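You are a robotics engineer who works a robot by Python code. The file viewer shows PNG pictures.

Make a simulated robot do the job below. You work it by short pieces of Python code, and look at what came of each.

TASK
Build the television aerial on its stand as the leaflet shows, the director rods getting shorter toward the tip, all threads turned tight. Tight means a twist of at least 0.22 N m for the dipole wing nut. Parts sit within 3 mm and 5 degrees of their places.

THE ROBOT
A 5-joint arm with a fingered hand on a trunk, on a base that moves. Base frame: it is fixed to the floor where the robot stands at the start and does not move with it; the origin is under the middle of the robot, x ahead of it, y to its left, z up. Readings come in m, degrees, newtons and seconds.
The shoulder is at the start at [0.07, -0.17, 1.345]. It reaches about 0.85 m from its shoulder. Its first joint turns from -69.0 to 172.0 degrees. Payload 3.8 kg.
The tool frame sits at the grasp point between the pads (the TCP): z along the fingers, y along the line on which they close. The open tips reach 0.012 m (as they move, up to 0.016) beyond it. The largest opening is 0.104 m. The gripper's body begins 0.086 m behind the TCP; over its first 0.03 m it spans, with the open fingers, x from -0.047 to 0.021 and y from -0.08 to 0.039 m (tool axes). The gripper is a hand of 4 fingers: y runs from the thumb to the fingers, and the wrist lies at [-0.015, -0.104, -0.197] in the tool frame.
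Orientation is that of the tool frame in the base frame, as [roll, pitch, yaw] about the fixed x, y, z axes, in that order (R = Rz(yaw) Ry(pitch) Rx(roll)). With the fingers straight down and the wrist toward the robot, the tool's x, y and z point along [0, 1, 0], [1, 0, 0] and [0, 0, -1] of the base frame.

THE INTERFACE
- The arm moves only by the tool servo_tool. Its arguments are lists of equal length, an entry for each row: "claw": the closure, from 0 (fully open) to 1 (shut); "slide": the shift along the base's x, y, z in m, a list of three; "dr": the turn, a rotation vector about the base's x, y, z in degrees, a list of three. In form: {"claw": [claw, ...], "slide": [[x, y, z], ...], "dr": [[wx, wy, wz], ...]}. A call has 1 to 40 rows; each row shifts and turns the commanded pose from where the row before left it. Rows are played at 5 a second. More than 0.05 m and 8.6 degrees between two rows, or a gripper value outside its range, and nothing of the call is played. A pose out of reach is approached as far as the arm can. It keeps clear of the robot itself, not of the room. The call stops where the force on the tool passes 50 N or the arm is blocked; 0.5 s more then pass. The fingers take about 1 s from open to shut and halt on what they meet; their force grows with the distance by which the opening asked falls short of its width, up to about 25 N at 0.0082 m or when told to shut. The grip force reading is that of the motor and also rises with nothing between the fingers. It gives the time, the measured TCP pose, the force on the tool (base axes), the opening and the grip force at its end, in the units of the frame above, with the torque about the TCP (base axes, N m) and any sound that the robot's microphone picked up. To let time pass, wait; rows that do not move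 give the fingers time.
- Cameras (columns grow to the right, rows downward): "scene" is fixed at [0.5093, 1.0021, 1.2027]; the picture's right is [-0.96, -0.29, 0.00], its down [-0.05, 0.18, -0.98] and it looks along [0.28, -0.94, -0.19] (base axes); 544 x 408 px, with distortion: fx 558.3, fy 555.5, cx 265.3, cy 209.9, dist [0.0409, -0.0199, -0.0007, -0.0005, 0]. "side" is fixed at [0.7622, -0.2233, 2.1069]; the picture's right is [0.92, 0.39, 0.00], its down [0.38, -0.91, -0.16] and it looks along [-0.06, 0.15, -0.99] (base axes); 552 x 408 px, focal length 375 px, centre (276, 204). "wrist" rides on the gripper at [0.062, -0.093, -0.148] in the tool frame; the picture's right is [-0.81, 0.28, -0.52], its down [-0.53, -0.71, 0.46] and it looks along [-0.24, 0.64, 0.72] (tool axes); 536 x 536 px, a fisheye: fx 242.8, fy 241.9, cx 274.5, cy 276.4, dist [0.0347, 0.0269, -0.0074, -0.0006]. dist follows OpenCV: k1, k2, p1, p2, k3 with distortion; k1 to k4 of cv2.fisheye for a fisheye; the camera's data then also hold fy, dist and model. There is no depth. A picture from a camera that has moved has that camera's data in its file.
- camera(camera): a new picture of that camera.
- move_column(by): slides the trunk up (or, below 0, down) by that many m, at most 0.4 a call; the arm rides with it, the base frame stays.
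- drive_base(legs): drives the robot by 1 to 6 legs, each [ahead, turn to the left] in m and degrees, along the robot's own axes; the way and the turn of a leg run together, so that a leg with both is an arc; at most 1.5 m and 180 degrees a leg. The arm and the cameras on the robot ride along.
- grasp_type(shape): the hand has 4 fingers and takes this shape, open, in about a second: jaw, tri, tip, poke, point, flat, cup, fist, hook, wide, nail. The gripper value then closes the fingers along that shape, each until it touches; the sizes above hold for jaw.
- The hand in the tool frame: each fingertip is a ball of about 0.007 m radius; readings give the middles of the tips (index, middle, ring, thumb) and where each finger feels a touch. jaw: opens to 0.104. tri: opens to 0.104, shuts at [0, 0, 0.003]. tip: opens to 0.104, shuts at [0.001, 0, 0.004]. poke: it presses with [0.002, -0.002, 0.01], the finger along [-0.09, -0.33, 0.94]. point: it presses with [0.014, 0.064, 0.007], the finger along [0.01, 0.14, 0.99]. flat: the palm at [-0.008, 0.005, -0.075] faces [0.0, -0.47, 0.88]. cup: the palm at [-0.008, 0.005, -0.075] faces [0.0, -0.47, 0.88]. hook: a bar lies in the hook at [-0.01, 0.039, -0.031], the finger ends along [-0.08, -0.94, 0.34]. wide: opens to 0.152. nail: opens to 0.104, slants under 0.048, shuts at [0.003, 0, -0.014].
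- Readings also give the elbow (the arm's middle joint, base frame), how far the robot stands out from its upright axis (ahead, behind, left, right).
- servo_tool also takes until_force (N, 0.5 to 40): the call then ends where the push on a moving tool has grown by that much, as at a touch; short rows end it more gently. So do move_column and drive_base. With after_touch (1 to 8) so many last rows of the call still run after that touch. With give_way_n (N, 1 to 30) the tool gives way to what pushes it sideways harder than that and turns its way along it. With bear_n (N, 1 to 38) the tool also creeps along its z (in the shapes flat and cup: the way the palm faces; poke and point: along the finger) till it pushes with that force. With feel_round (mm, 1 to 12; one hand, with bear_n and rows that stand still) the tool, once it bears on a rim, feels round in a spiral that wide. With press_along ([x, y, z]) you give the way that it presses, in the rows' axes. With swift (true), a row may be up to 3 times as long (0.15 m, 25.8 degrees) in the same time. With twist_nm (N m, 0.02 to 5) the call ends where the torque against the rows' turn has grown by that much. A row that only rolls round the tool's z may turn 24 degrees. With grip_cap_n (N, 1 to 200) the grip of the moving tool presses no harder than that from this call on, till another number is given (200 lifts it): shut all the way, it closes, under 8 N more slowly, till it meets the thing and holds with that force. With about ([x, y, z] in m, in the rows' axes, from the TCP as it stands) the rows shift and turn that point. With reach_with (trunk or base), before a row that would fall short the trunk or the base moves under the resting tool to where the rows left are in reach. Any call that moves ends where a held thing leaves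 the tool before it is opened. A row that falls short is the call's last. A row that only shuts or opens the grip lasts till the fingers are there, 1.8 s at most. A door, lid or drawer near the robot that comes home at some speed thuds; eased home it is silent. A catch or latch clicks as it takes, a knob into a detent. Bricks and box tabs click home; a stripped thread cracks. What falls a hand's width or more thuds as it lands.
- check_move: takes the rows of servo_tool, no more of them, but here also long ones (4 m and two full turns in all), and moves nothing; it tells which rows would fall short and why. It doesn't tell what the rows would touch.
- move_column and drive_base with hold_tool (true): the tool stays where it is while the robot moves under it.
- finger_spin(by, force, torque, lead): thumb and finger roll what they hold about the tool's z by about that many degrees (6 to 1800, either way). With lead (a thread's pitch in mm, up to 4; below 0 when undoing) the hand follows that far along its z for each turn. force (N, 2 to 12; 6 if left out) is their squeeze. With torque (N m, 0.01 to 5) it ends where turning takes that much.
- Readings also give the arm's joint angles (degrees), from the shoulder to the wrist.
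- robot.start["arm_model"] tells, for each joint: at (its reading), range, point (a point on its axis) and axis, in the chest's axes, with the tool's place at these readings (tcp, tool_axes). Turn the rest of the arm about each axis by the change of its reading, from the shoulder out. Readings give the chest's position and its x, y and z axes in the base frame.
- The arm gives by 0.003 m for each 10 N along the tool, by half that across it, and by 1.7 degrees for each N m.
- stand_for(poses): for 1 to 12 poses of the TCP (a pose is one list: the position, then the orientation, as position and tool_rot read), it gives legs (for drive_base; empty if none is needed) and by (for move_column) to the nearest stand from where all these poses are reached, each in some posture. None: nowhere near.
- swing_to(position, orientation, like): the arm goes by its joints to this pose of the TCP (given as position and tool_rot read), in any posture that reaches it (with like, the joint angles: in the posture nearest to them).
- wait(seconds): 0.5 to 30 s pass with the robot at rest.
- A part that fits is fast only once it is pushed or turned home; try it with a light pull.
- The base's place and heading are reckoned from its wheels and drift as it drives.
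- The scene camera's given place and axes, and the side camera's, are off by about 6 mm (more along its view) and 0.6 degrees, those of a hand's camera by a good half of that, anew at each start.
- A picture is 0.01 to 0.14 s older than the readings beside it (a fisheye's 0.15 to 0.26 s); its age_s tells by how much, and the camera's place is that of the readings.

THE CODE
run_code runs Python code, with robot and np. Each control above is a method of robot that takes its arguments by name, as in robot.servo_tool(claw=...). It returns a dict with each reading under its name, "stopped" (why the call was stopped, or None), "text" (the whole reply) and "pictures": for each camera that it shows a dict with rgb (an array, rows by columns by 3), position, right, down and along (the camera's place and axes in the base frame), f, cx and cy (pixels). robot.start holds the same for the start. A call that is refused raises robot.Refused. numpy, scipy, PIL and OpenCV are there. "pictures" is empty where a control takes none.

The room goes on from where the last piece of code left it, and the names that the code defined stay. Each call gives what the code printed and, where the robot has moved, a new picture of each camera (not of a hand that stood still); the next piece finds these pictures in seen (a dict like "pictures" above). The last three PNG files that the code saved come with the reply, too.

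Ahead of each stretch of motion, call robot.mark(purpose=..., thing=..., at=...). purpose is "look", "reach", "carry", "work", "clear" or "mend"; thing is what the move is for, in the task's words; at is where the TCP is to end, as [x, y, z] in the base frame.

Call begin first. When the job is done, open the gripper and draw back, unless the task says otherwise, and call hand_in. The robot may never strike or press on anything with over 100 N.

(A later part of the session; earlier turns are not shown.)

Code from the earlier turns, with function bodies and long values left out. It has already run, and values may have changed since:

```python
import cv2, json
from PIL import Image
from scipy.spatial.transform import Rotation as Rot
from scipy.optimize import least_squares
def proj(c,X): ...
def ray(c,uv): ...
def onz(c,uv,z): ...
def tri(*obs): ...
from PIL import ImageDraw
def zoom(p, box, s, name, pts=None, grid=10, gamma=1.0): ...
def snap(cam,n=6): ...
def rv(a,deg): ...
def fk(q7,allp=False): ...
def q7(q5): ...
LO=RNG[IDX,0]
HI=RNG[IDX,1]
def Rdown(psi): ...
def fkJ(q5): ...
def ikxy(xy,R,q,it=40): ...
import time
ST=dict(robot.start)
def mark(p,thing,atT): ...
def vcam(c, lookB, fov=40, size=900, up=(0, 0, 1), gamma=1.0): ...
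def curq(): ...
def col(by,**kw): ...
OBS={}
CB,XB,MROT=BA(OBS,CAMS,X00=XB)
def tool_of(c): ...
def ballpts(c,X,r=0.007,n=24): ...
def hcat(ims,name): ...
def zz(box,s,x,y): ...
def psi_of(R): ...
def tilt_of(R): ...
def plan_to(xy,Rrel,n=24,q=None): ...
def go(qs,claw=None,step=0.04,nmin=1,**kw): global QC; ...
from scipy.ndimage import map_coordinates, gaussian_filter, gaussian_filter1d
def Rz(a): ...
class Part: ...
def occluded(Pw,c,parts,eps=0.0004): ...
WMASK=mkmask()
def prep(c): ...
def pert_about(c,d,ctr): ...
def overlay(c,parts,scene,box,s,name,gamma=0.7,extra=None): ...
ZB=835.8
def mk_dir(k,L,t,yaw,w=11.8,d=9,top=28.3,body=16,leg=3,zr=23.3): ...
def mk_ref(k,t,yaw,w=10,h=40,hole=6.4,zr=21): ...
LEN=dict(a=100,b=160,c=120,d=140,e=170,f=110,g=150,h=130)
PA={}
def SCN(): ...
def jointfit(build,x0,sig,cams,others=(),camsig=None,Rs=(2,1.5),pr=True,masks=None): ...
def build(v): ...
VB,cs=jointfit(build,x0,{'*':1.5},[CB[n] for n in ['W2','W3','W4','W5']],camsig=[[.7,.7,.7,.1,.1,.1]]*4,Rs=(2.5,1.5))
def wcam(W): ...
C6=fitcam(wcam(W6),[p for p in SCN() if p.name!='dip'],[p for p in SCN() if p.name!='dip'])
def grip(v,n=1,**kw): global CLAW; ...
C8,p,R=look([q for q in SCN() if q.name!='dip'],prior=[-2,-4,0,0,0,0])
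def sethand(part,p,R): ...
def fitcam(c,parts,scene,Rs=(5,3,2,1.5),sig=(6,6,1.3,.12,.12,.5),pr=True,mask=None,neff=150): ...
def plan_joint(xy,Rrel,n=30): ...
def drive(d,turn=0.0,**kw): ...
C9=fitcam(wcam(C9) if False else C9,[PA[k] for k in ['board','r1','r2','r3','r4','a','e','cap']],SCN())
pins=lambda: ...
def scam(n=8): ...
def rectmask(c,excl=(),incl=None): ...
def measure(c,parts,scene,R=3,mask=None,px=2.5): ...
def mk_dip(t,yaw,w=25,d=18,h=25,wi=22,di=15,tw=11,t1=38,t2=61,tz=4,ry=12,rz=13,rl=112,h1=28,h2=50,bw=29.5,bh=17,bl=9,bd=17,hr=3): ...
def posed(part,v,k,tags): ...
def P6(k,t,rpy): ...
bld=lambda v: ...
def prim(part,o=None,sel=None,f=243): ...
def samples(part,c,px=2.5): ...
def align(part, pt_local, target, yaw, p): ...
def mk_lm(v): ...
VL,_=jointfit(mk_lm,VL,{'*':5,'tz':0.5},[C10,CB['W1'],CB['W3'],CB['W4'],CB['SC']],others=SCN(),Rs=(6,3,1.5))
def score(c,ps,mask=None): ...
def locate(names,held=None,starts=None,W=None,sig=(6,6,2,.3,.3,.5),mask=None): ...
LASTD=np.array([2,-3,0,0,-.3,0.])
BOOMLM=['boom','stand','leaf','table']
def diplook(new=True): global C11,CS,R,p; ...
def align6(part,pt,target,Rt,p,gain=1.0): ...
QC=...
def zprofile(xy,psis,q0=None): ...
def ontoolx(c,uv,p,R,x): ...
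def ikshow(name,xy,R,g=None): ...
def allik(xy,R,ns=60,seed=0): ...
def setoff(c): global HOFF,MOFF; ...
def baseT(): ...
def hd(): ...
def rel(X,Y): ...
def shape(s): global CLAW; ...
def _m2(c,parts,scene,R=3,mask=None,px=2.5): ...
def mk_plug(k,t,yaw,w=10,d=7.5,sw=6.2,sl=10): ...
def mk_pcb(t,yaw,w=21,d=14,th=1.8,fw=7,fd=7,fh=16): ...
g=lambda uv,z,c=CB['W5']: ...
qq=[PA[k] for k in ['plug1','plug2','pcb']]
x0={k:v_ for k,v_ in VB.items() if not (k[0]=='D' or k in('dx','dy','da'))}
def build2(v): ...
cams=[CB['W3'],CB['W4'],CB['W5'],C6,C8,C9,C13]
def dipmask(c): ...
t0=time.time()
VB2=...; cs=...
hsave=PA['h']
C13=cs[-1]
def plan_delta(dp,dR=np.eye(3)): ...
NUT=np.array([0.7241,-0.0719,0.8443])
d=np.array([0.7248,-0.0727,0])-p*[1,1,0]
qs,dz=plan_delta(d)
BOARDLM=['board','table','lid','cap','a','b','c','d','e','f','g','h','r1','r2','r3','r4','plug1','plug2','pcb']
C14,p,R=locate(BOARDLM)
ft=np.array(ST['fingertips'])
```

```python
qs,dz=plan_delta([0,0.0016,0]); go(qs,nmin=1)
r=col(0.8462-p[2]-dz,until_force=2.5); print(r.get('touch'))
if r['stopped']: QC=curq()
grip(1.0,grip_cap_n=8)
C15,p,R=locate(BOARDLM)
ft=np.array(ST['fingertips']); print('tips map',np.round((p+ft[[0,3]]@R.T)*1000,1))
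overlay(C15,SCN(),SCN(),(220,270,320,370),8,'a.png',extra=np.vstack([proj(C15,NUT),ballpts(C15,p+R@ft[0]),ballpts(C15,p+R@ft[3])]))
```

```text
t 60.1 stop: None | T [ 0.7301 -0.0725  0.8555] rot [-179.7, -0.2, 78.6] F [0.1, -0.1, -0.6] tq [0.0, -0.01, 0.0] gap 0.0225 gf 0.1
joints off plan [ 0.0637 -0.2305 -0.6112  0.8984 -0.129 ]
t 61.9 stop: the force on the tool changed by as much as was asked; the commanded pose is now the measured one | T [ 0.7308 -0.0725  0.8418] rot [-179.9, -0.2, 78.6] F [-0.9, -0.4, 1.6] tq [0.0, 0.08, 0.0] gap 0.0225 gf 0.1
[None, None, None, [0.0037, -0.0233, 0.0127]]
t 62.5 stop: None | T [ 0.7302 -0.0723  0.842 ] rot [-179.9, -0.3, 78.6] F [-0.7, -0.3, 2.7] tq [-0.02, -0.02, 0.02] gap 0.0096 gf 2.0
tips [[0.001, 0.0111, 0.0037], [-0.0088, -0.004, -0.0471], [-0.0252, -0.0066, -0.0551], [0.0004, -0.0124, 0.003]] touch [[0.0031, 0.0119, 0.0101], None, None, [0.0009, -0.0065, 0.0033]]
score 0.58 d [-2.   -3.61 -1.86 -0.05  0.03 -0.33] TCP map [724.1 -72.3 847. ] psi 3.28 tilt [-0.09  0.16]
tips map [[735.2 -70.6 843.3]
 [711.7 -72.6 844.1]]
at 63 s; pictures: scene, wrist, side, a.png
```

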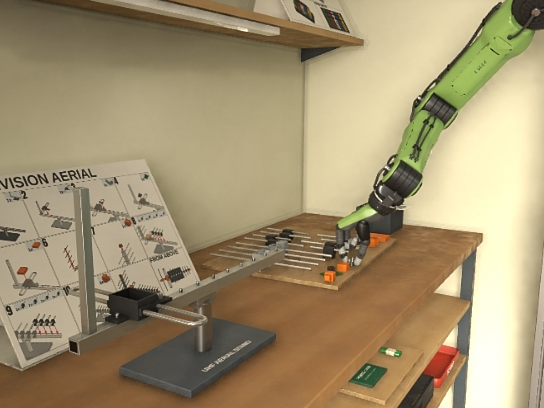

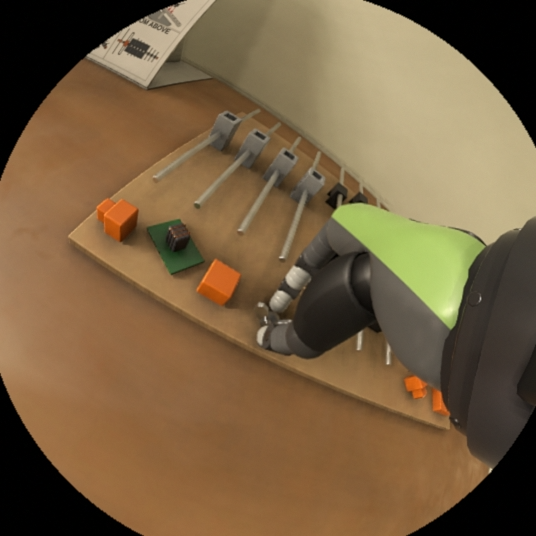

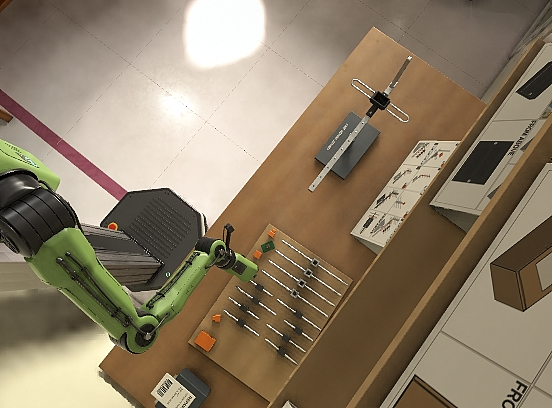

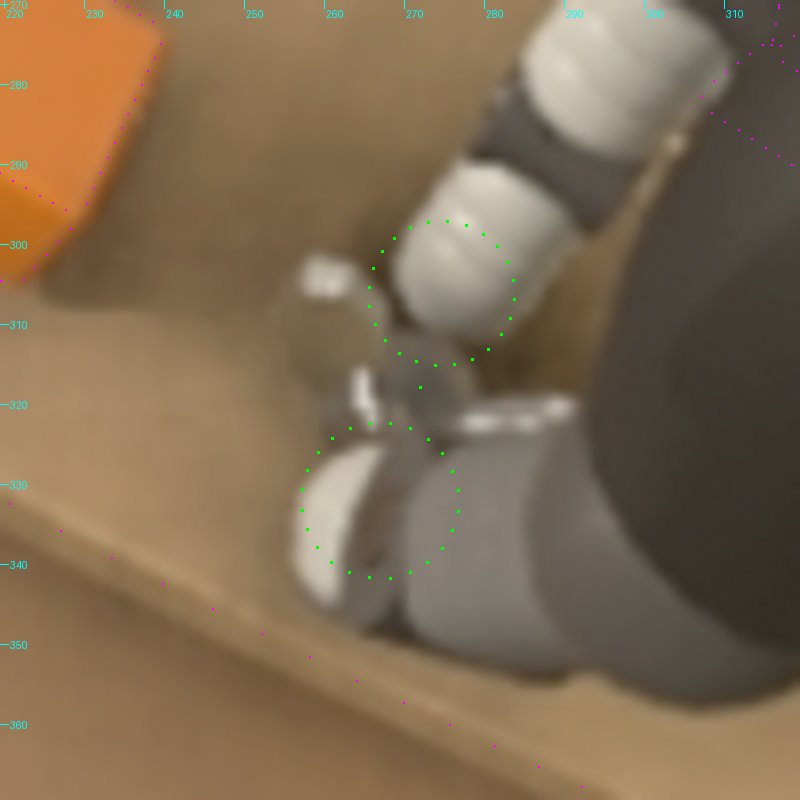

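```python
grip(1.0,n=2,grip_cap_n=10)
mark('carry','wing nut',[0.73,-0.072,0.90])
r=col(0.06); print(r.get('touch'),ST['fingertips'])
C16,p,R=locate(BOARDLM)
ft=np.array(ST['fingertips'])
overlay(C16,SCN(),SCN(),(220,270,320,370),8,'a.png',extra=np.vstack([proj(C16,NUT)]))
S=scam(); uv=proj(S,p)[0]; zoom(S,(int(uv[0])-25,int(uv[1])-25,int(uv[0])+25,int(uv[1])+20),16,'b.png')
```

```text
t 63.5 stop: None | T [ 0.7312 -0.0725  0.8415] rot [-179.9, -0.2, 78.6] F [0.6, -0.2, -0.3] tq [0.0, 0.0, 0.02] gap 0.0104 gf 4.3
tips [[0.0006, 0.007, 0.0028], [-0.0097, -0.0023, -0.0521], [-0.025, -0.0066, -0.0611], [0.0, -0.0087, 0.001]] touch [[0.0012, 0.0016, 0.0017], None, None, [0.0015, -0.0013, 0.0016]]
t 64.8 stop: None | T [ 0.73   -0.0741  0.9   ] rot [-179.8, -0.2, 78.6] F [-0.7, 0.3, 0.6] tq [0.0, 0.02, -0.03] gap 0.0092 gf 4.4
[[0.0012, 0.0016, 0.0015], None, None, [0.0013, -0.0021, 0.0021]] [[0.0006, 0.007, 0.0028], [-0.0089, -0.0029, -0.0553], [-0.0256, -0.0042, -0.0628], [0.0002, -0.0085, 0.0021]]
score 0.58 d [-2.39 -3.07  0.76 -0.17 -0.01 -0.27] TCP map [726.  -72.4 907.1] psi 3.27 tilt [-0.16 -0.07]
at 65 s; pictures: scene, wrist, side, a.png, b.png
```

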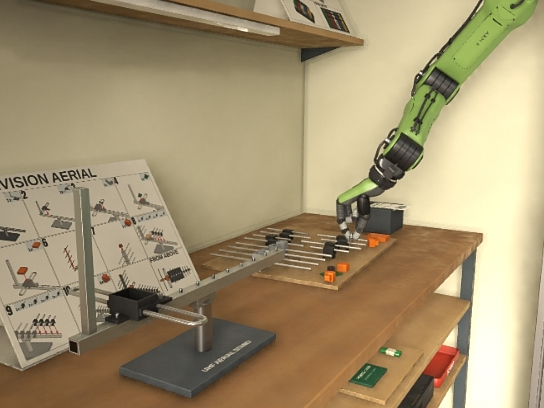

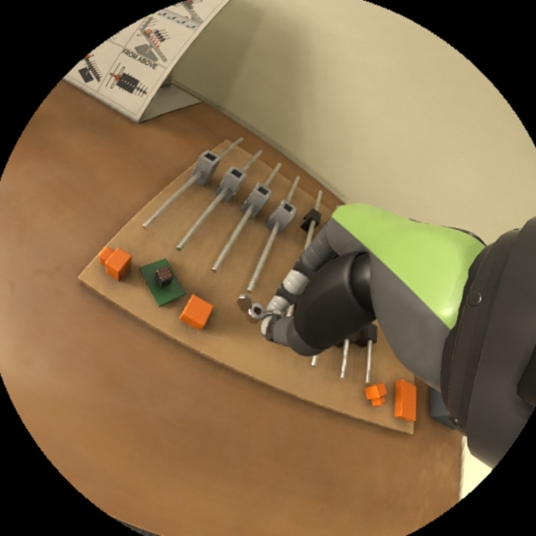

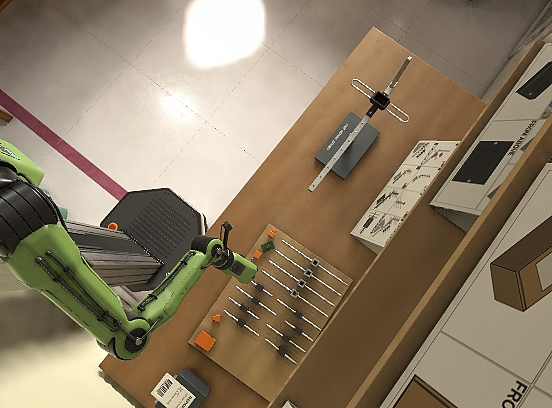

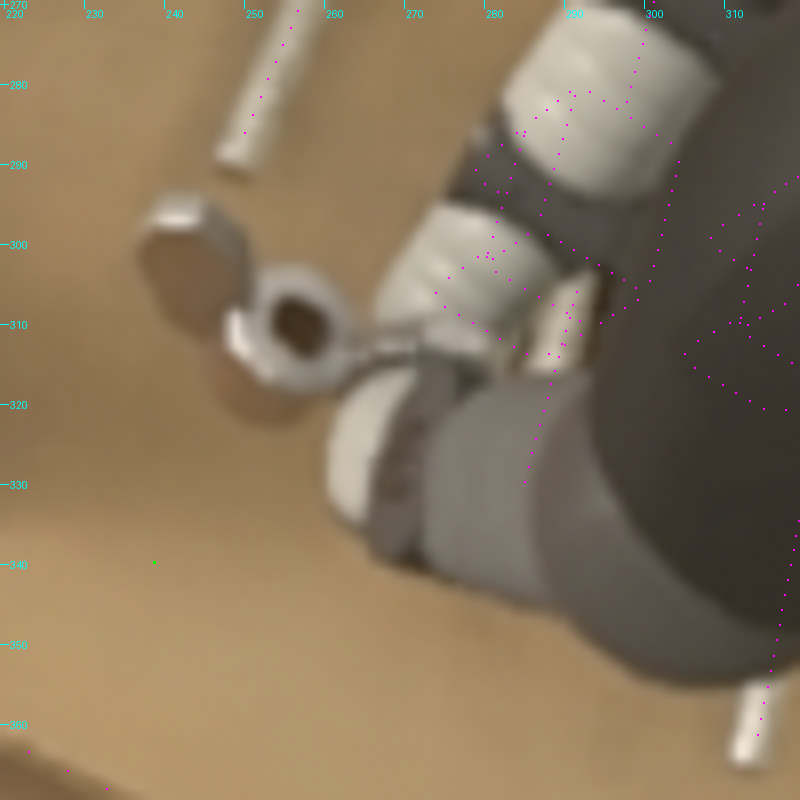

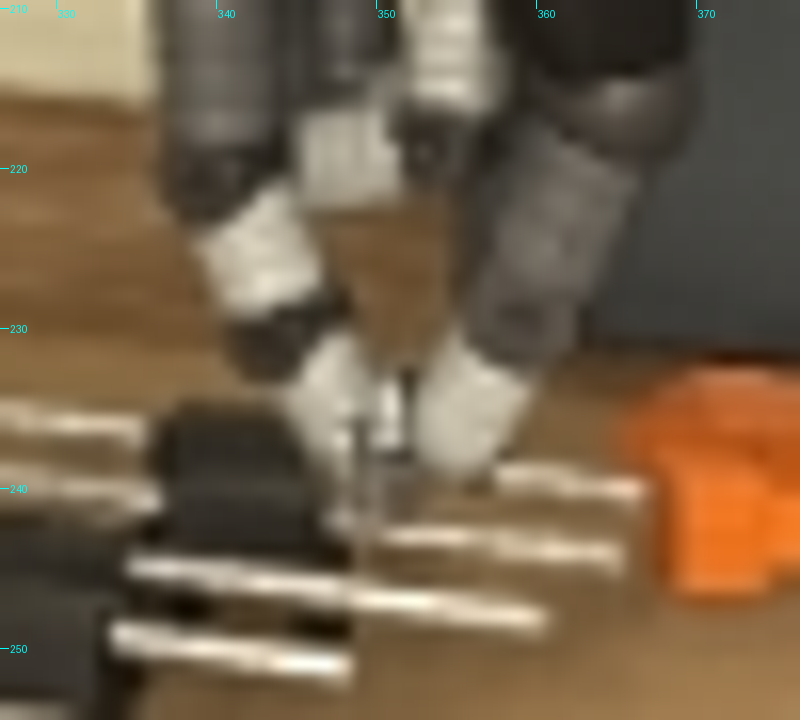

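```python
def ikpos(pt,target,Rd,q,w=(1,1,1),it=60):
    # hard position of tool point pt (chest frame), orientation nearest to Rd with weights about Rd's tool axes
    q=np.array(q,float); W=np.diag(w)@Rd.T
    for i in range(it):
        p_,Rq,J,_=fkJ(q); r=Rq@pt; Jp=J[:3]+np.cross(J[3:].T,r).T
        e=np.r_[(target-p_-r)*300,W@Rot.from_matrix(Rd@Rq.T).as_rotvec()]; A=np.vstack([Jp*300,W@J[3:]])
        dq=np.degrees(np.linalg.solve(A.T@A+1e-5*np.eye(5),A.T@e)); dq*=min(1,10/max(np.abs(dq).max(),1e-9)); q+=dq
        if np.abs(dq).max()<1e-4: break
    p_,Rq=fk(q7(q)); return q,np.degrees(Rd.T@Rot.from_matrix(Rq@Rd.T).as_rotvec())
for x in (0.30,0.35,0.38,0.41,0.44,0.46):
    q0,z0=ikxy((x,-0.495),Rdown(-90),[-10,38,91,-81,94]); out={}
    for sg in (1,-1):
        q=q0
        for a in range(0,91,10):
            q,e=ikpos(np.zeros(3),np.array([x,-0.495,z0]),Rdown(-90+sg*a),q,(1,1,20))
            if (q<LO).any() or (q>HI).any(): break
            out[-90+sg*a]=round(float(np.hypot(e[0],e[1])),1)
    es=[np.abs(ikpos(np.zeros(3),np.array([x+0.015*np.cos(t),-0.495+0.015*np.sin(t),z0]),Rdown(-90),q0)[1]).max() for t in np.arange(8)*np.pi/4]
    print(x,'z %.3f'%z0,np.round(q0),'stir %.1f'%max(es),dict(sorted(out.items())))
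```

```text
0.3 z -0.559 [-18.  38.  93. -79. 101.] stir 1.1 {-170: 13.2, -160: 10.1, -150: 7.2, -140: 4.8, -130: 2.9, -120: 1.5, -110: 0.6, -100: 0.1, -90: 0.0, -80: 0.2, -70: 0.6, -60: 1.2, -50: 2.0, -40: 3.0, -30: 4.3, -20: 6.2, -10: 9.0, 0: 12.9}
0.35 z -0.532 [ -9.  37.  91. -84.  95.] stir 1.3 {-170: 8.8, -160: 6.3, -150: 3.9, -140: 2.0, -130: 0.6, -120: 0.3, -110: 0.6, -100: 0.5, -90: 0.0, -80: 0.9, -70: 2.1, -60: 3.5, -50: 5.0, -40: 6.6, -30: 8.3, -20: 10.4, -10: 13.2, 0: 17.0}
0.38 z -0.508 [ -3.  37.  90. -88.  92.] stir 1.4 {-170: 6.2, -160: 4.0, -150: 1.9, -140: 0.3, -130: 0.8, -120: 1.4, -110: 1.4, -100: 0.9, -90: 0.0, -80: 1.3, -70: 3.0, -60: 4.9, -50: 6.9, -40: 8.9, -30: 10.9, -20: 13.0, -10: 15.7, 0: 19.3}
0.41 z -0.477 [  2.  37.  90. -92.  89.] stir 1.4 {-150: 0.2, -140: 1.6, -130: 2.3, -120: 2.6, -110: 2.2, -100: 1.4, -90: 0.0, -80: 1.8, -70: 4.0, -60: 6.5, -50: 9.1, -40: 11.6, -30: 13.8, -20: 15.8, -10: 18.2, 0: 21.4}
0.44 z -0.434 [  9.  37.  91. -98.  85.] stir 1.5 {-130: 4.0, -120: 3.9, -110: 3.2, -100: 1.8, -90: 0.0, -80: 2.4, -70: 5.1, -60: 8.3, -50: 11.7, -40: 14.9, -30: 17.4, -20: 18.9, -10: 20.5, 0: 22.9}
0.46 z -0.393 [  15.   38.   92. -103.   81.] stir 1.5 {-110: 3.9, -100: 2.2, -90: 0.0, -80: 2.8, -70: 6.1, -60: 9.8, -50: 13.9, -40: 17.9, -30: 20.5, -20: 20.9, -10: 21.0, 0: 22.3}
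at 65 s; pictures: none, as the robot has not moved
```

```python
setoff(C16); p,R=tool_of(C16)
STUD=PA['boom'].w([-0.0003,-0.0788,0]); print(STUD,baseT(),hd())
mark('carry','wing nut',[0.73,0.55,0.985])
def lane_y(X,Y,bY):  # lateral offset at which the point will lie once the base has driven to bY
    b=baseT(); t=np.tan(np.radians(hd()-90)); b2=b+np.array([-(bY-b[1])*t,bY-b[1],0]); return (Rz(-hd())@(np.array([X,Y,0])-b2))[:2]
xy=lane_y(STUD[0],STUD[1]-0.013,0.165); print(xy)
qs,dz=plan_joint(xy,Rdown(0.76-hd())); print(dz,qs[-1],ST['trunk travel left (down, up)'])
go(qs,step=0.03)
col(min(0.992-(p[2]+dz),ST['trunk travel left (down, up)'][1]-0.002))
drive(0.165-baseT()[1])
C17,p,R=locate(BOOMLM+['dip'])
S=scam(); 
overlay(C17,SCN(),SCN(),(200,270,320,370),8,'a.png',extra=proj(C17,STUD+[0,0,0.013]))
uv=proj(S,p)[0]; zoom(S,(int(uv[0])-45,int(uv[1])-25,int(uv[0])+35,int(uv[1])+50),12,'b.png')
```

```text
[0.729  0.5629 0.9443] [ 0.2318 -0.3046  1.4745] 90.07981979357251
[ 0.3842 -0.4984]
0.06187389981769631 [ -2.7359  37.0357  89.2252 -86.6359  91.1051] [-0.928, 0.012]
t 66.8 stop: None | T [0.7319 0.0834 0.9622] rot [-180.0, 0.1, 76.2] F [-0.4, -0.1, -0.5] tq [0.0, 0.0, 0.0] gap 0.0087 gf 4.5
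joints off plan [-0.0641 -0.0357 -0.4252  0.5359 -0.1051]
t 67.6 stop: None | T [0.7309 0.0829 0.9717] rot [179.9, 0.0, 76.2] F [0.2, -0.1, 0.0] tq [0.01, 0.0, 0.01] gap 0.0087 gf 4.9
t 70.6 stop: None | T [0.7256 0.546  0.9742] rot [-180.0, -0.1, 76.4] F [-0.2, -0.3, -1.0] tq [0.01, -0.02, -0.01] gap 0.0072 gf 5.0
base T [0.2316 0.1553 1.4831] heading 90.72
score 0.26 d [-4.3  -4.98  0.58 -0.7  -1.56 -0.76] TCP map [719.5 546.8 979.8] psi 0.75 tilt [ 1.54 -0.73]
at 71 s; pictures: scene, wrist, side, a.png, b.png
```

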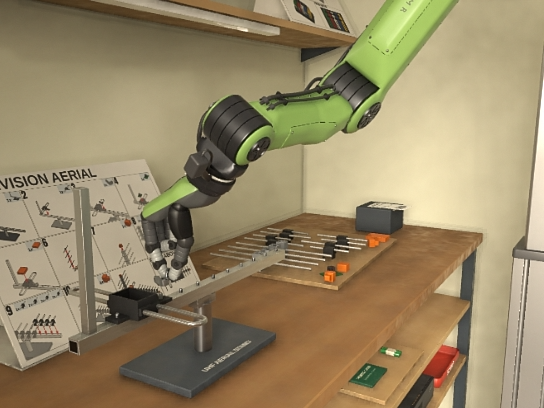

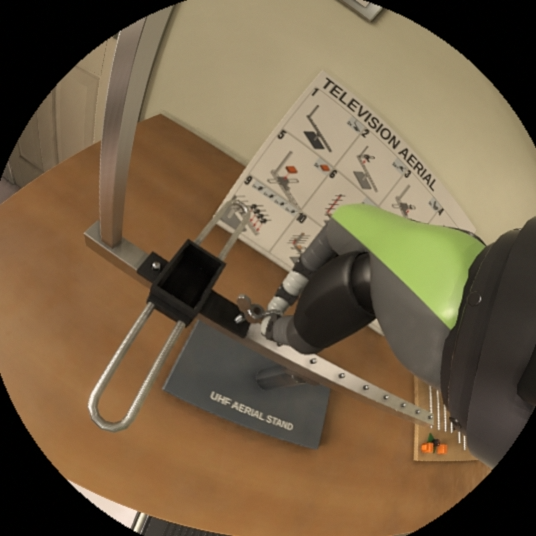

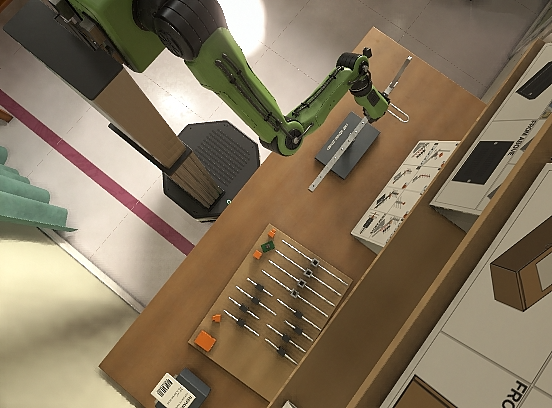

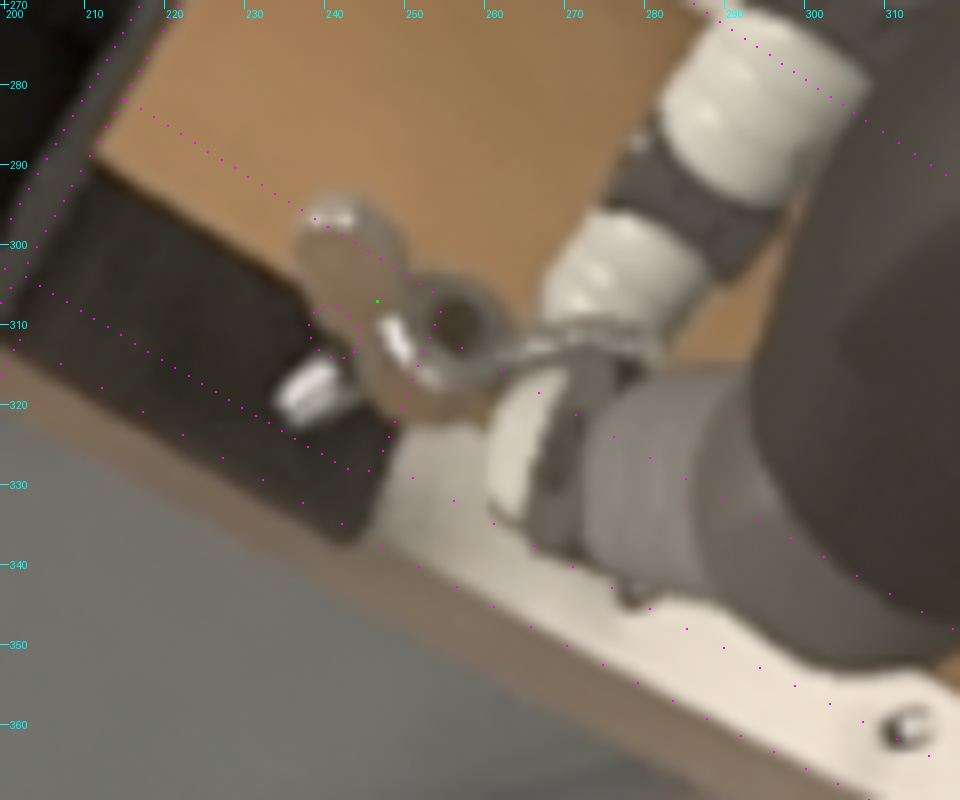

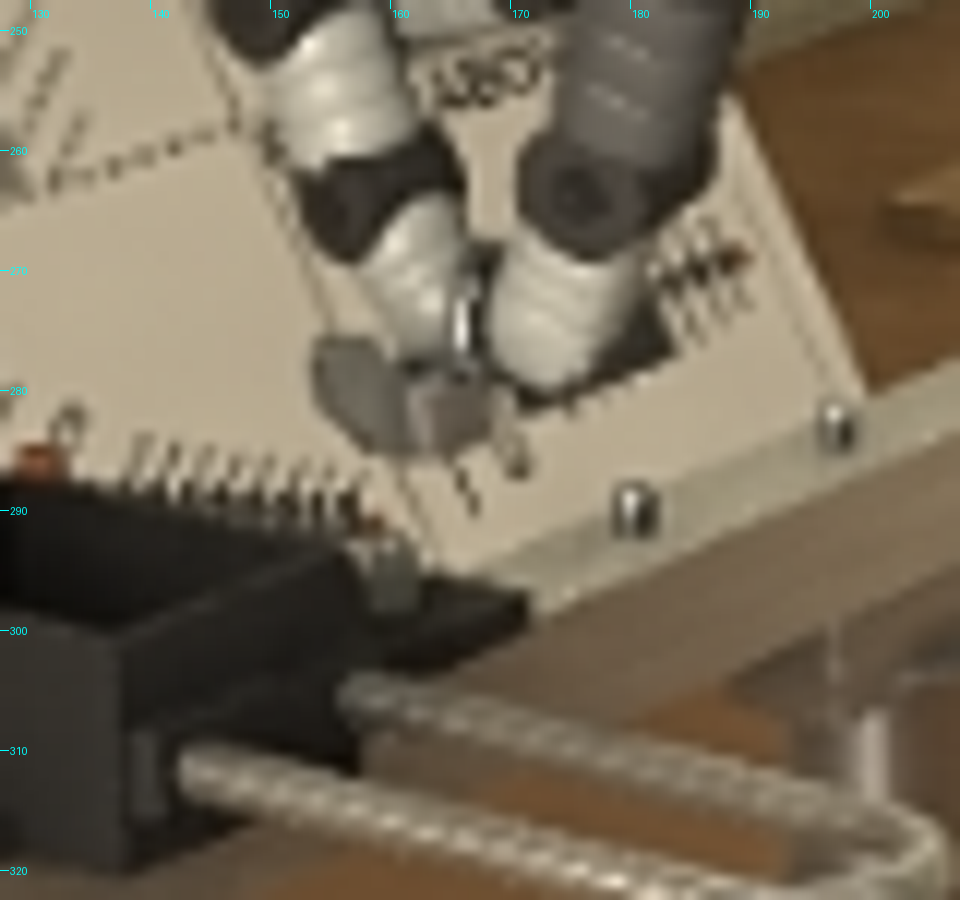

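```python
def grads(c):
    if 'gx' not in c:
        f=np.stack([gaussian_filter(prep(c)['feat'][...,k],0.9) for k in range(3)],-1); gy,gx=np.gradient(f,axis=(0,1))
        c['gx']=np.stack([(gx*gx).sum(-1),(gx*gy).sum(-1),(gy*gy).sum(-1)],-1)
    return c['gx']
def edgepts(c,ps,scene,mask):
    Pw=[];Tw=[]
    for q in ps:
        S=samples(q,c,4)
        if len(S): S=S[S[:,6]==0]; Pw.append(q.w(S[:,:3])); Tw.append(S[:,3:6]@q.R.T)
    Pw=np.vstack(Pw); Tw=np.vstack(Tw); ok=((Pw-c['position'])@c['along']>0.01)&~occluded(Pw,c,scene); uv=proj(c,Pw); H,W=c['rgb'].shape[:2]
    ok&=(uv[:,0]>3)&(uv[:,0]<W-4)&(uv[:,1]>3)&(uv[:,1]<H-4)
    if mask is not None: ok&=mask[np.clip(uv[:,1].round().astype(int),0,H-1),np.clip(uv[:,0].round().astype(int),0,W-1)]
    Pw=Pw[ok]; Tw=Tw[ok]; tg=proj(c,Pw+Tw*1e-4)-uv[ok]; tg/=np.linalg.norm(tg,axis=1)[:,None]; return Pw,np.stack([-tg[:,1],tg[:,0]],1)
def gscore(c,G,Pw,n):
    uv=proj(c,Pw); H,W=G.shape[:2]; g=G[np.clip(uv[:,1].round().astype(int),0,H-1),np.clip(uv[:,0].round().astype(int),0,W-1)]
    return np.minimum(np.sqrt(np.maximum(g[:,0]*n[:,0]**2+2*g[:,1]*n[:,0]*n[:,1]+g[:,2]*n[:,1]**2,0)),15).mean()
def coarse(c0,ps,mask,rng=15):
    G=grads(c0); Pw,n=edgepts(c0,ps,SCN(),WMASK if mask is None else mask); ctr=tool_of(c0)[0]; out=[]
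    for a in (-1.2,-0.6,0,0.6):
        c=pert_about(c0,np.array([0,0,0,0,0,a]),ctr)
        for dx in np.arange(-rng,rng+.1,1.5):
            for dy in np.arange(-rng,rng+.1,1.5): out.append((gscore(c,G,Pw-np.array([dx,dy,0])*1e-3,n),dx,dy,a))
    out.sort(reverse=True); res=[]
    for s,dx,dy,a in out:
        if all(np.hypot(dx-r[0],dy-r[1])>3.5 for r in res): res.append(np.array([dx,dy,-0.5,0,0,a]))
        if len(res)==3: break
    return res
def locate(names,held=None,W=None,sig=(6,6,2,.3,.3,.5),mask=None):
    W=W or snap('wrist',6); c0=prep(wcam(W)); ps=[PA[k] for k in names]; best=None
    if held: sethand(PA[held],*tool_of(c0))
    for st,Rs in [(s,(4,2.5,1.5)) for s in coarse(c0,ps,mask)]+[(LASTD.copy(),(5,3,1.5))]:
        c=pert_about(c0,np.array(st,float),tool_of(c0)[0])
        if held: sethand(PA[held],*tool_of(c))
        c=fitcam(c,ps,SCN(),Rs=Rs,sig=sig,pr=False,mask=mask); s=score(c,ps,mask); c['d']=c['d']+st
        if best is None or s>best[0]: best=(s,c)
    s,c=best; p,R=tool_of(c); LASTD[:]=c['d']; c['W']=W; setoff(c)
    if held: sethand(PA[held],p,R)
    print('score %.2f'%s,'d',np.round(c['d'],2),'TCP map',np.round(p*1000,1),'psi %.2f'%psi_of(R),'tilt',np.round(tilt_of(R),2)); return c,p,R
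t0=time.time(); C17,p,R=locate(BOOMLM+['dip'],W=C17['W']); print(time.time()-t0)
overlay(C17,SCN(),SCN(),(60,120,400,470),3.5,'a.png',extra=proj(C17,STUD+[0,0,0.013]))
v=vcam(C17,[1.04,0.46,1.02],55,1100); Image.fromarray(v['rgb'][250:750]).save('b.png')
```

```text
score 0.59 d [ 5.81 -4.84 -1.22 -0.43 -0.29 -0.52] TCP map [729.6 547.  978. ] psi 0.98 tilt [ 0.28 -0.46]
10.370278596878052
at 71 s; pictures: a.png, b.png
```

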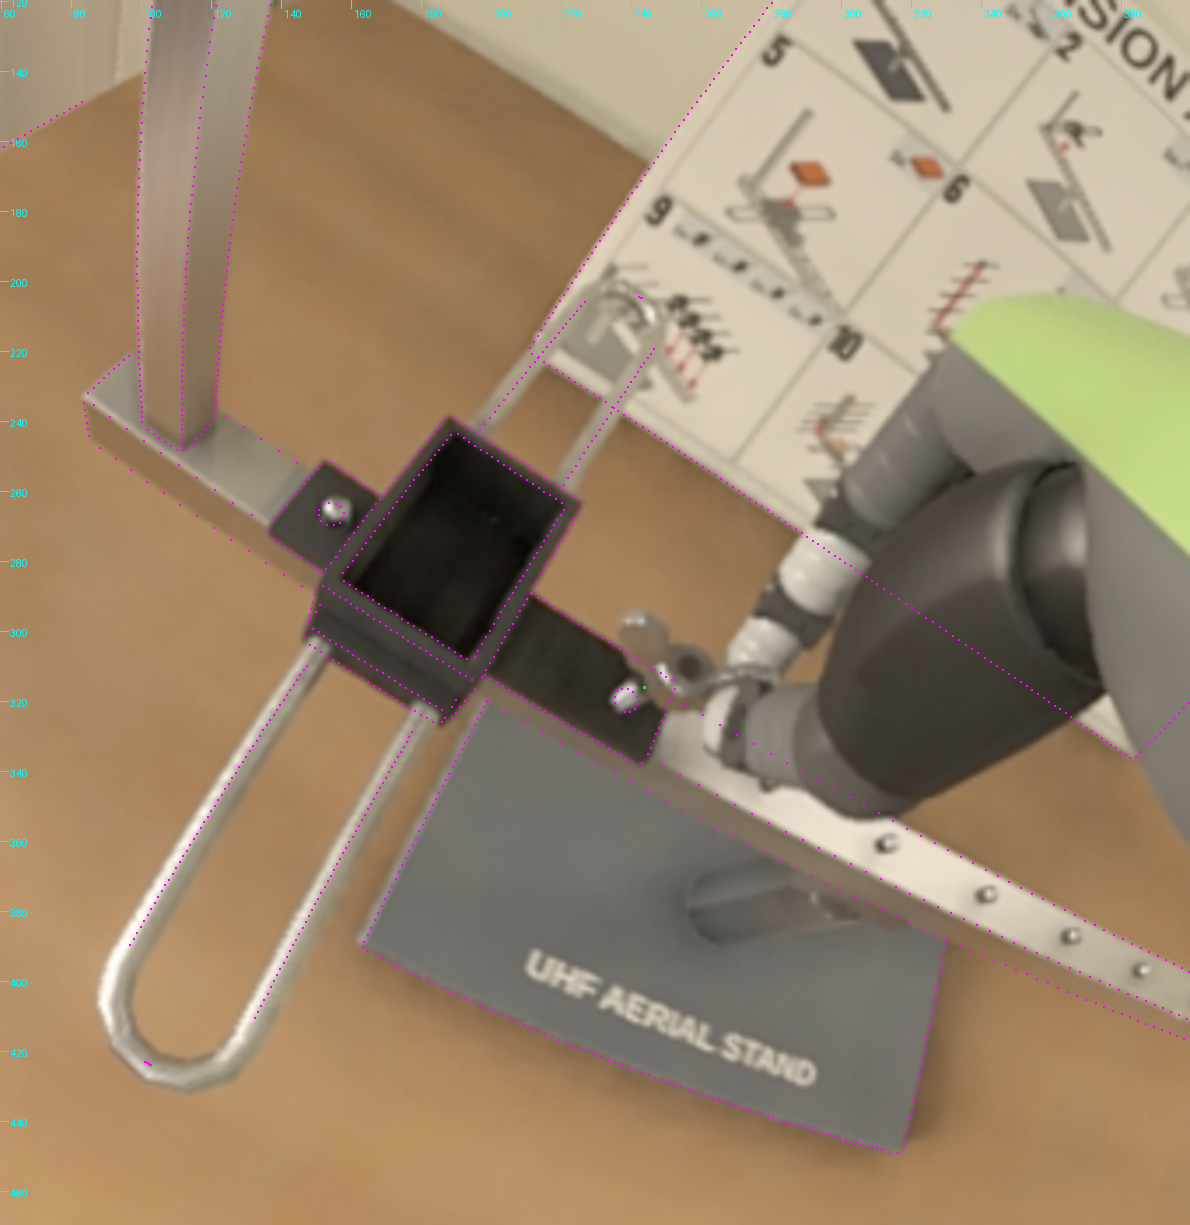

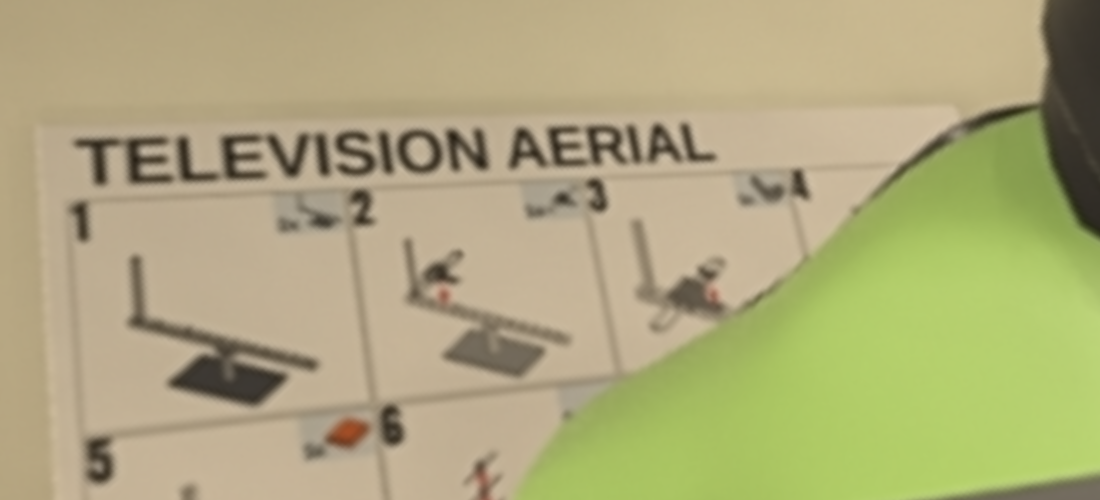

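```python
def onplane(c,uv,P0,n):
    d=ray(c,np.array(uv,float)); return c['position']+d*((P0-c['position'])@n)/(d@n)
Rn=Rz(3.5); N0=np.array([0.7241,-0.0719,ZB/1000])
print([np.round(Rn.T@(onplane(C14,zz((200,270),8,*u),N0-Rn[:,0]*0.0015,Rn[:,0])-N0)*1000,1)[1:] for u in [(385,330),(360,350),(372,398),(425,428),(450,385),(428,345)]])
print([np.round(Rn.T@(onplane(C14,zz((200,270),8,*u),N0,Rn[:,0])-N0)*1000,1)[1:] for u in [(400,322),(632,452),(667,465),(540,465)]])
top,e=tri((C17,np.array((256.8,309.6))),(S,np.array((163.8,278.5)))); print('hub top',top*1000,e,PA['boom'].l(top)*1000)
hcat([zoom(C17,(230,288,290,330),14,None,gamma=0.8),zoom(S,(148,264,178,306),14,None,gamma=0.8)],'a.png')
```

```text
[array([16.8, 17.6]), array([16.8, 12.1]), array([12. ,  5.1]), array([5.8, 5.1]), array([ 8.1, 14.8]), array([12.9, 19.2])]
[array([15.8, 17.7]), array([-10.3,  18.2]), array([-13.7,  19.2]), array([-6.1,  7.2])]
hub top [727.2916 560.1605 975.6415] [array([0.1, 1.9]), array([-1. , -0.3])] [ -2.037  -81.5603  31.3623]
at 71 s; pictures: a.png
```

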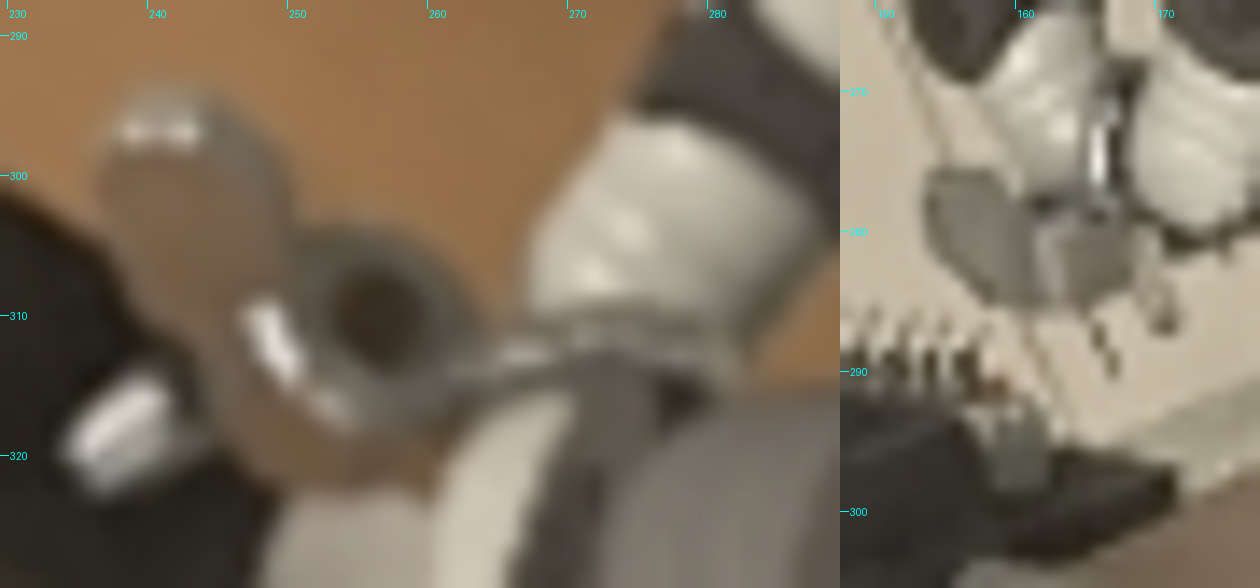

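```python
def nutwire(e=(11.6,11.8,8.0,5.0,58)):
    t=np.linspace(0,2*np.pi,40); P=[]
    for r,z in [(6.25,8.5),(2.8,8.5),(6.25,0)]: P.append(np.c_[r*np.cos(t),r*np.sin(t),z+0*t])
    a=np.radians(e[4]); y=e[0]+e[2]*np.cos(t)*np.cos(a)-e[3]*np.sin(t)*np.sin(a); z=e[1]+e[2]*np.cos(t)*np.sin(a)+e[3]*np.sin(t)*np.cos(a)
    for s in (1,-1):
        for x in (-1.4,1.4): P.append(np.c_[x+0*t,s*y,z])
    return np.vstack(P)*1e-3
NW=nutwire()
def wirepic(c,t,Rm,box,s,gamma=0.8):
    im=zoom(c,box,s,None,gamma=gamma); d=ImageDraw.Draw(im)
    for u,v in proj(c,t+NW@Rm.T):
        x=(u-box[0]+.5)*s; y=(v-box[1]+.5)*s; d.rectangle([x-.5,y-.5,x+.5,y+.5],fill=(255,0,255))
    return im
hcat([wirepic(C14,N0,Rn,(238,300,290,340),12),wirepic(C15,N0,Rn,(248,295,298,335),12)],'a.png')
def nutfit(obs,t0,R0,sig=(20,20,20,30,8,8)):
    def pose(x): return t0+x[:3]*1e-3,Rot.from_rotvec(np.radians(x[3:])).as_matrix()@R0
    def f(x):
        t,Rm=pose(x); return np.r_[np.concatenate([(proj(c,t+Rm@np.array(P)*1e-3)[0]-u)/w for c,P,u,w in obs]),x/np.array(sig)]
    s=least_squares(f,np.zeros(6)+1e-6); print(np.round(s.fun[:-6],1)); t,Rm=pose(s.x); print('nut base in boom frame',np.round(PA['boom'].l(t)*1000,1),'rpy',np.round(Rot.from_matrix(Rm).as_euler('xyz',degrees=True),1)); return t,Rm
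nt,nR=nutfit([(C17,(0,0,8.5),(256.6,309.8),.3),(C17,(0,15.8,17.7),(240.8,296.5),.6),(S,(0,0,0),(164.2,283.7),.5),(S,(0,15.8,17.7),(154.6,276.6),.5),(C17,(0,-13.7,19),(281.5,313),1.2)],top-[0,0,0.0085],Rz(1))
hcat([wirepic(C17,nt,nR,(230,288,290,330),14),wirepic(S,nt,nR,(148,264,178,306),14)],'b.png')
```

```text
[ 0.7  1.7 -0.6 -0.6 -2.5 -0.1 -0.4 -0.7 -1.2 -1.5]
nut base in boom frame [ -1.6 -82.   23.5] rpy [-7.2  0.7  6.7]
at 71 s; pictures: a.png, b.png
```

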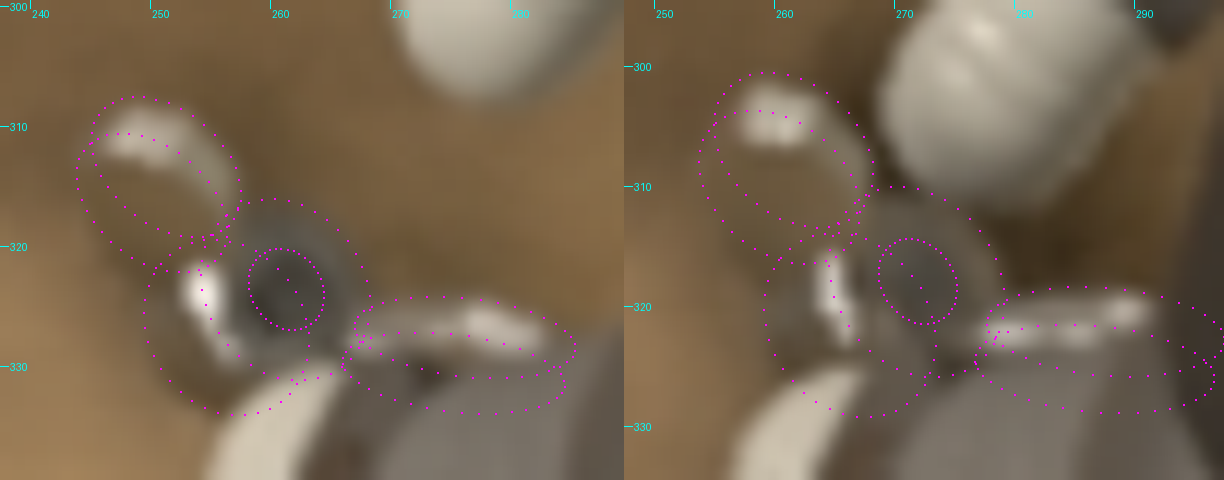

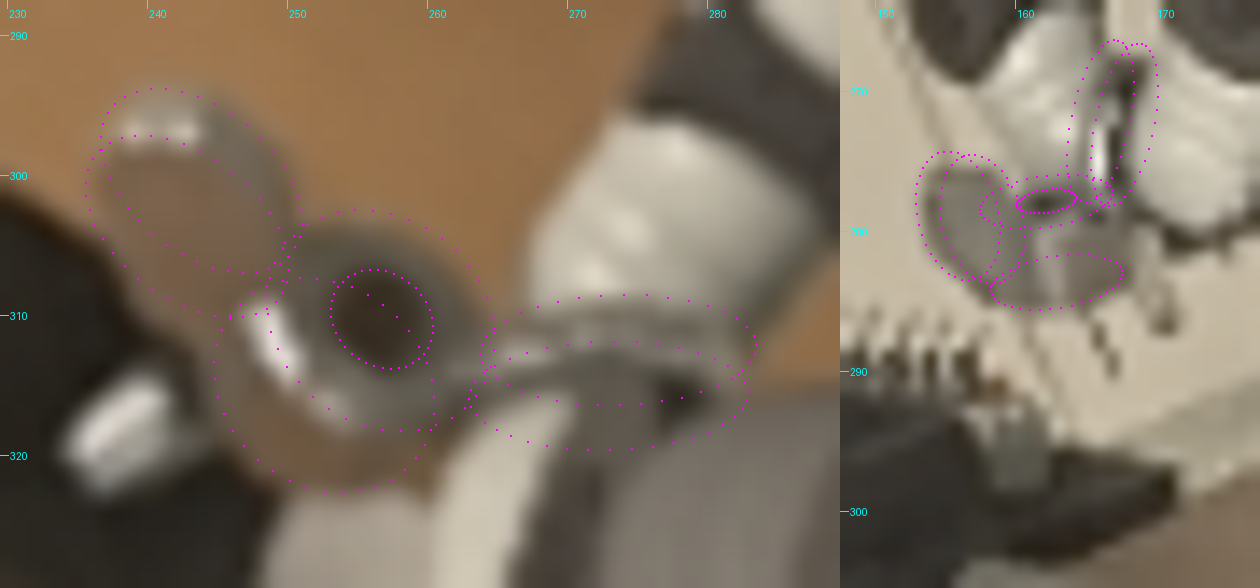

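```python
def plan3(pt,dp,dR=np.eye(3),w=(1,1,1),n=8,q=None):
    # move tool point pt by dp (map frame) and turn by dR, orientation giving way as the arm needs
    H=Rz(hd()); q=QC.copy() if q is None else q; p0,R0=fk(q7(q)); a=p0+R0@pt; rvv=Rot.from_matrix(H.T@dR@H).as_rotvec(); qs=[q]
    for t in np.linspace(0,1,n+1)[1:]:
        q,e=ikpos(np.array(pt,float),a+H.T@np.array(dp)*t,Rot.from_rotvec(rvv*t).as_matrix()@R0,q,w); qs.append(q)
        if (q<LO+1).any() or (q>HI-1).any(): raise RuntimeError('limit %s'%q)
    print('orientation gives (tool axes)',np.round(e,2)); return np.array(qs)
npt=R.T@(nt-p); nRt=R.T@nR; print(npt)
tgt=PA['boom'].w([0.0,-0.0785,0.0146])
qs=plan3(npt,tgt-nt,rv([1,0,0],6),w=(1,1,0.3))
mark('carry','wing nut',[0.73,0.55,0.963])
go(qs,nmin=4)
C18,p,R=locate(BOOMLM+['dip']); S=scam()
nt=p+R@npt; nR=R@nRt; print(PA['boom'].l(nt)*1000)
def studwire(c,box,s,im):
    d=ImageDraw.Draw(im); t=np.linspace(0,2*np.pi,20)
    for z in (4,13):
        for u,v in proj(c,PA['boom'].w(np.c_[SX+2.5*np.cos(t),SY+2.5*np.sin(t),z+0*t]*1e-3)):
            x=(u-box[0]+.5)*s; y=(v-box[1]+.5)*s; d.rectangle([x-.5,y-.5,x+.5,y+.5],fill=(0,255,0))
    return im
SX,SY=-0.3,-78.8
def nutpics(c,S):
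    b1=(230,288,290,332); b2=(145,272,175,306)
    hcat([studwire(c,b1,13,wirepic(c,nt,nR,b1,13)),studwire(S,b2,16,wirepic(S,nt,nR,b2,16))],'a.png')
    hcat([zoom(c,b1,13,None,gamma=.8),zoom(S,b2,16,None,gamma=.8)],'b.png')
nutpics(C18,S)
```

```text
[ 0.0128 -0.0017  0.0101]
orientation gives (tool axes) [ 0.07  0.   -0.05]
t 71.6 stop: None | T [0.7265 0.5495 0.9623] rot [-179.8, -6.1, 76.4] F [0.1, 0.7, -0.6] tq [-0.02, -0.04, 0.0] gap 0.0073 gf 4.4
score 0.57 d [ 6.48 -6.98  0.01 -1.29 -0.44 -0.52] TCP map [730.7 546.7 969.2] psi 1.00 tilt [0.2 4.7]
[ -0.4897 -81.4043  15.866 ]
at 72 s; pictures: scene, wrist, side, a.png, b.png
```

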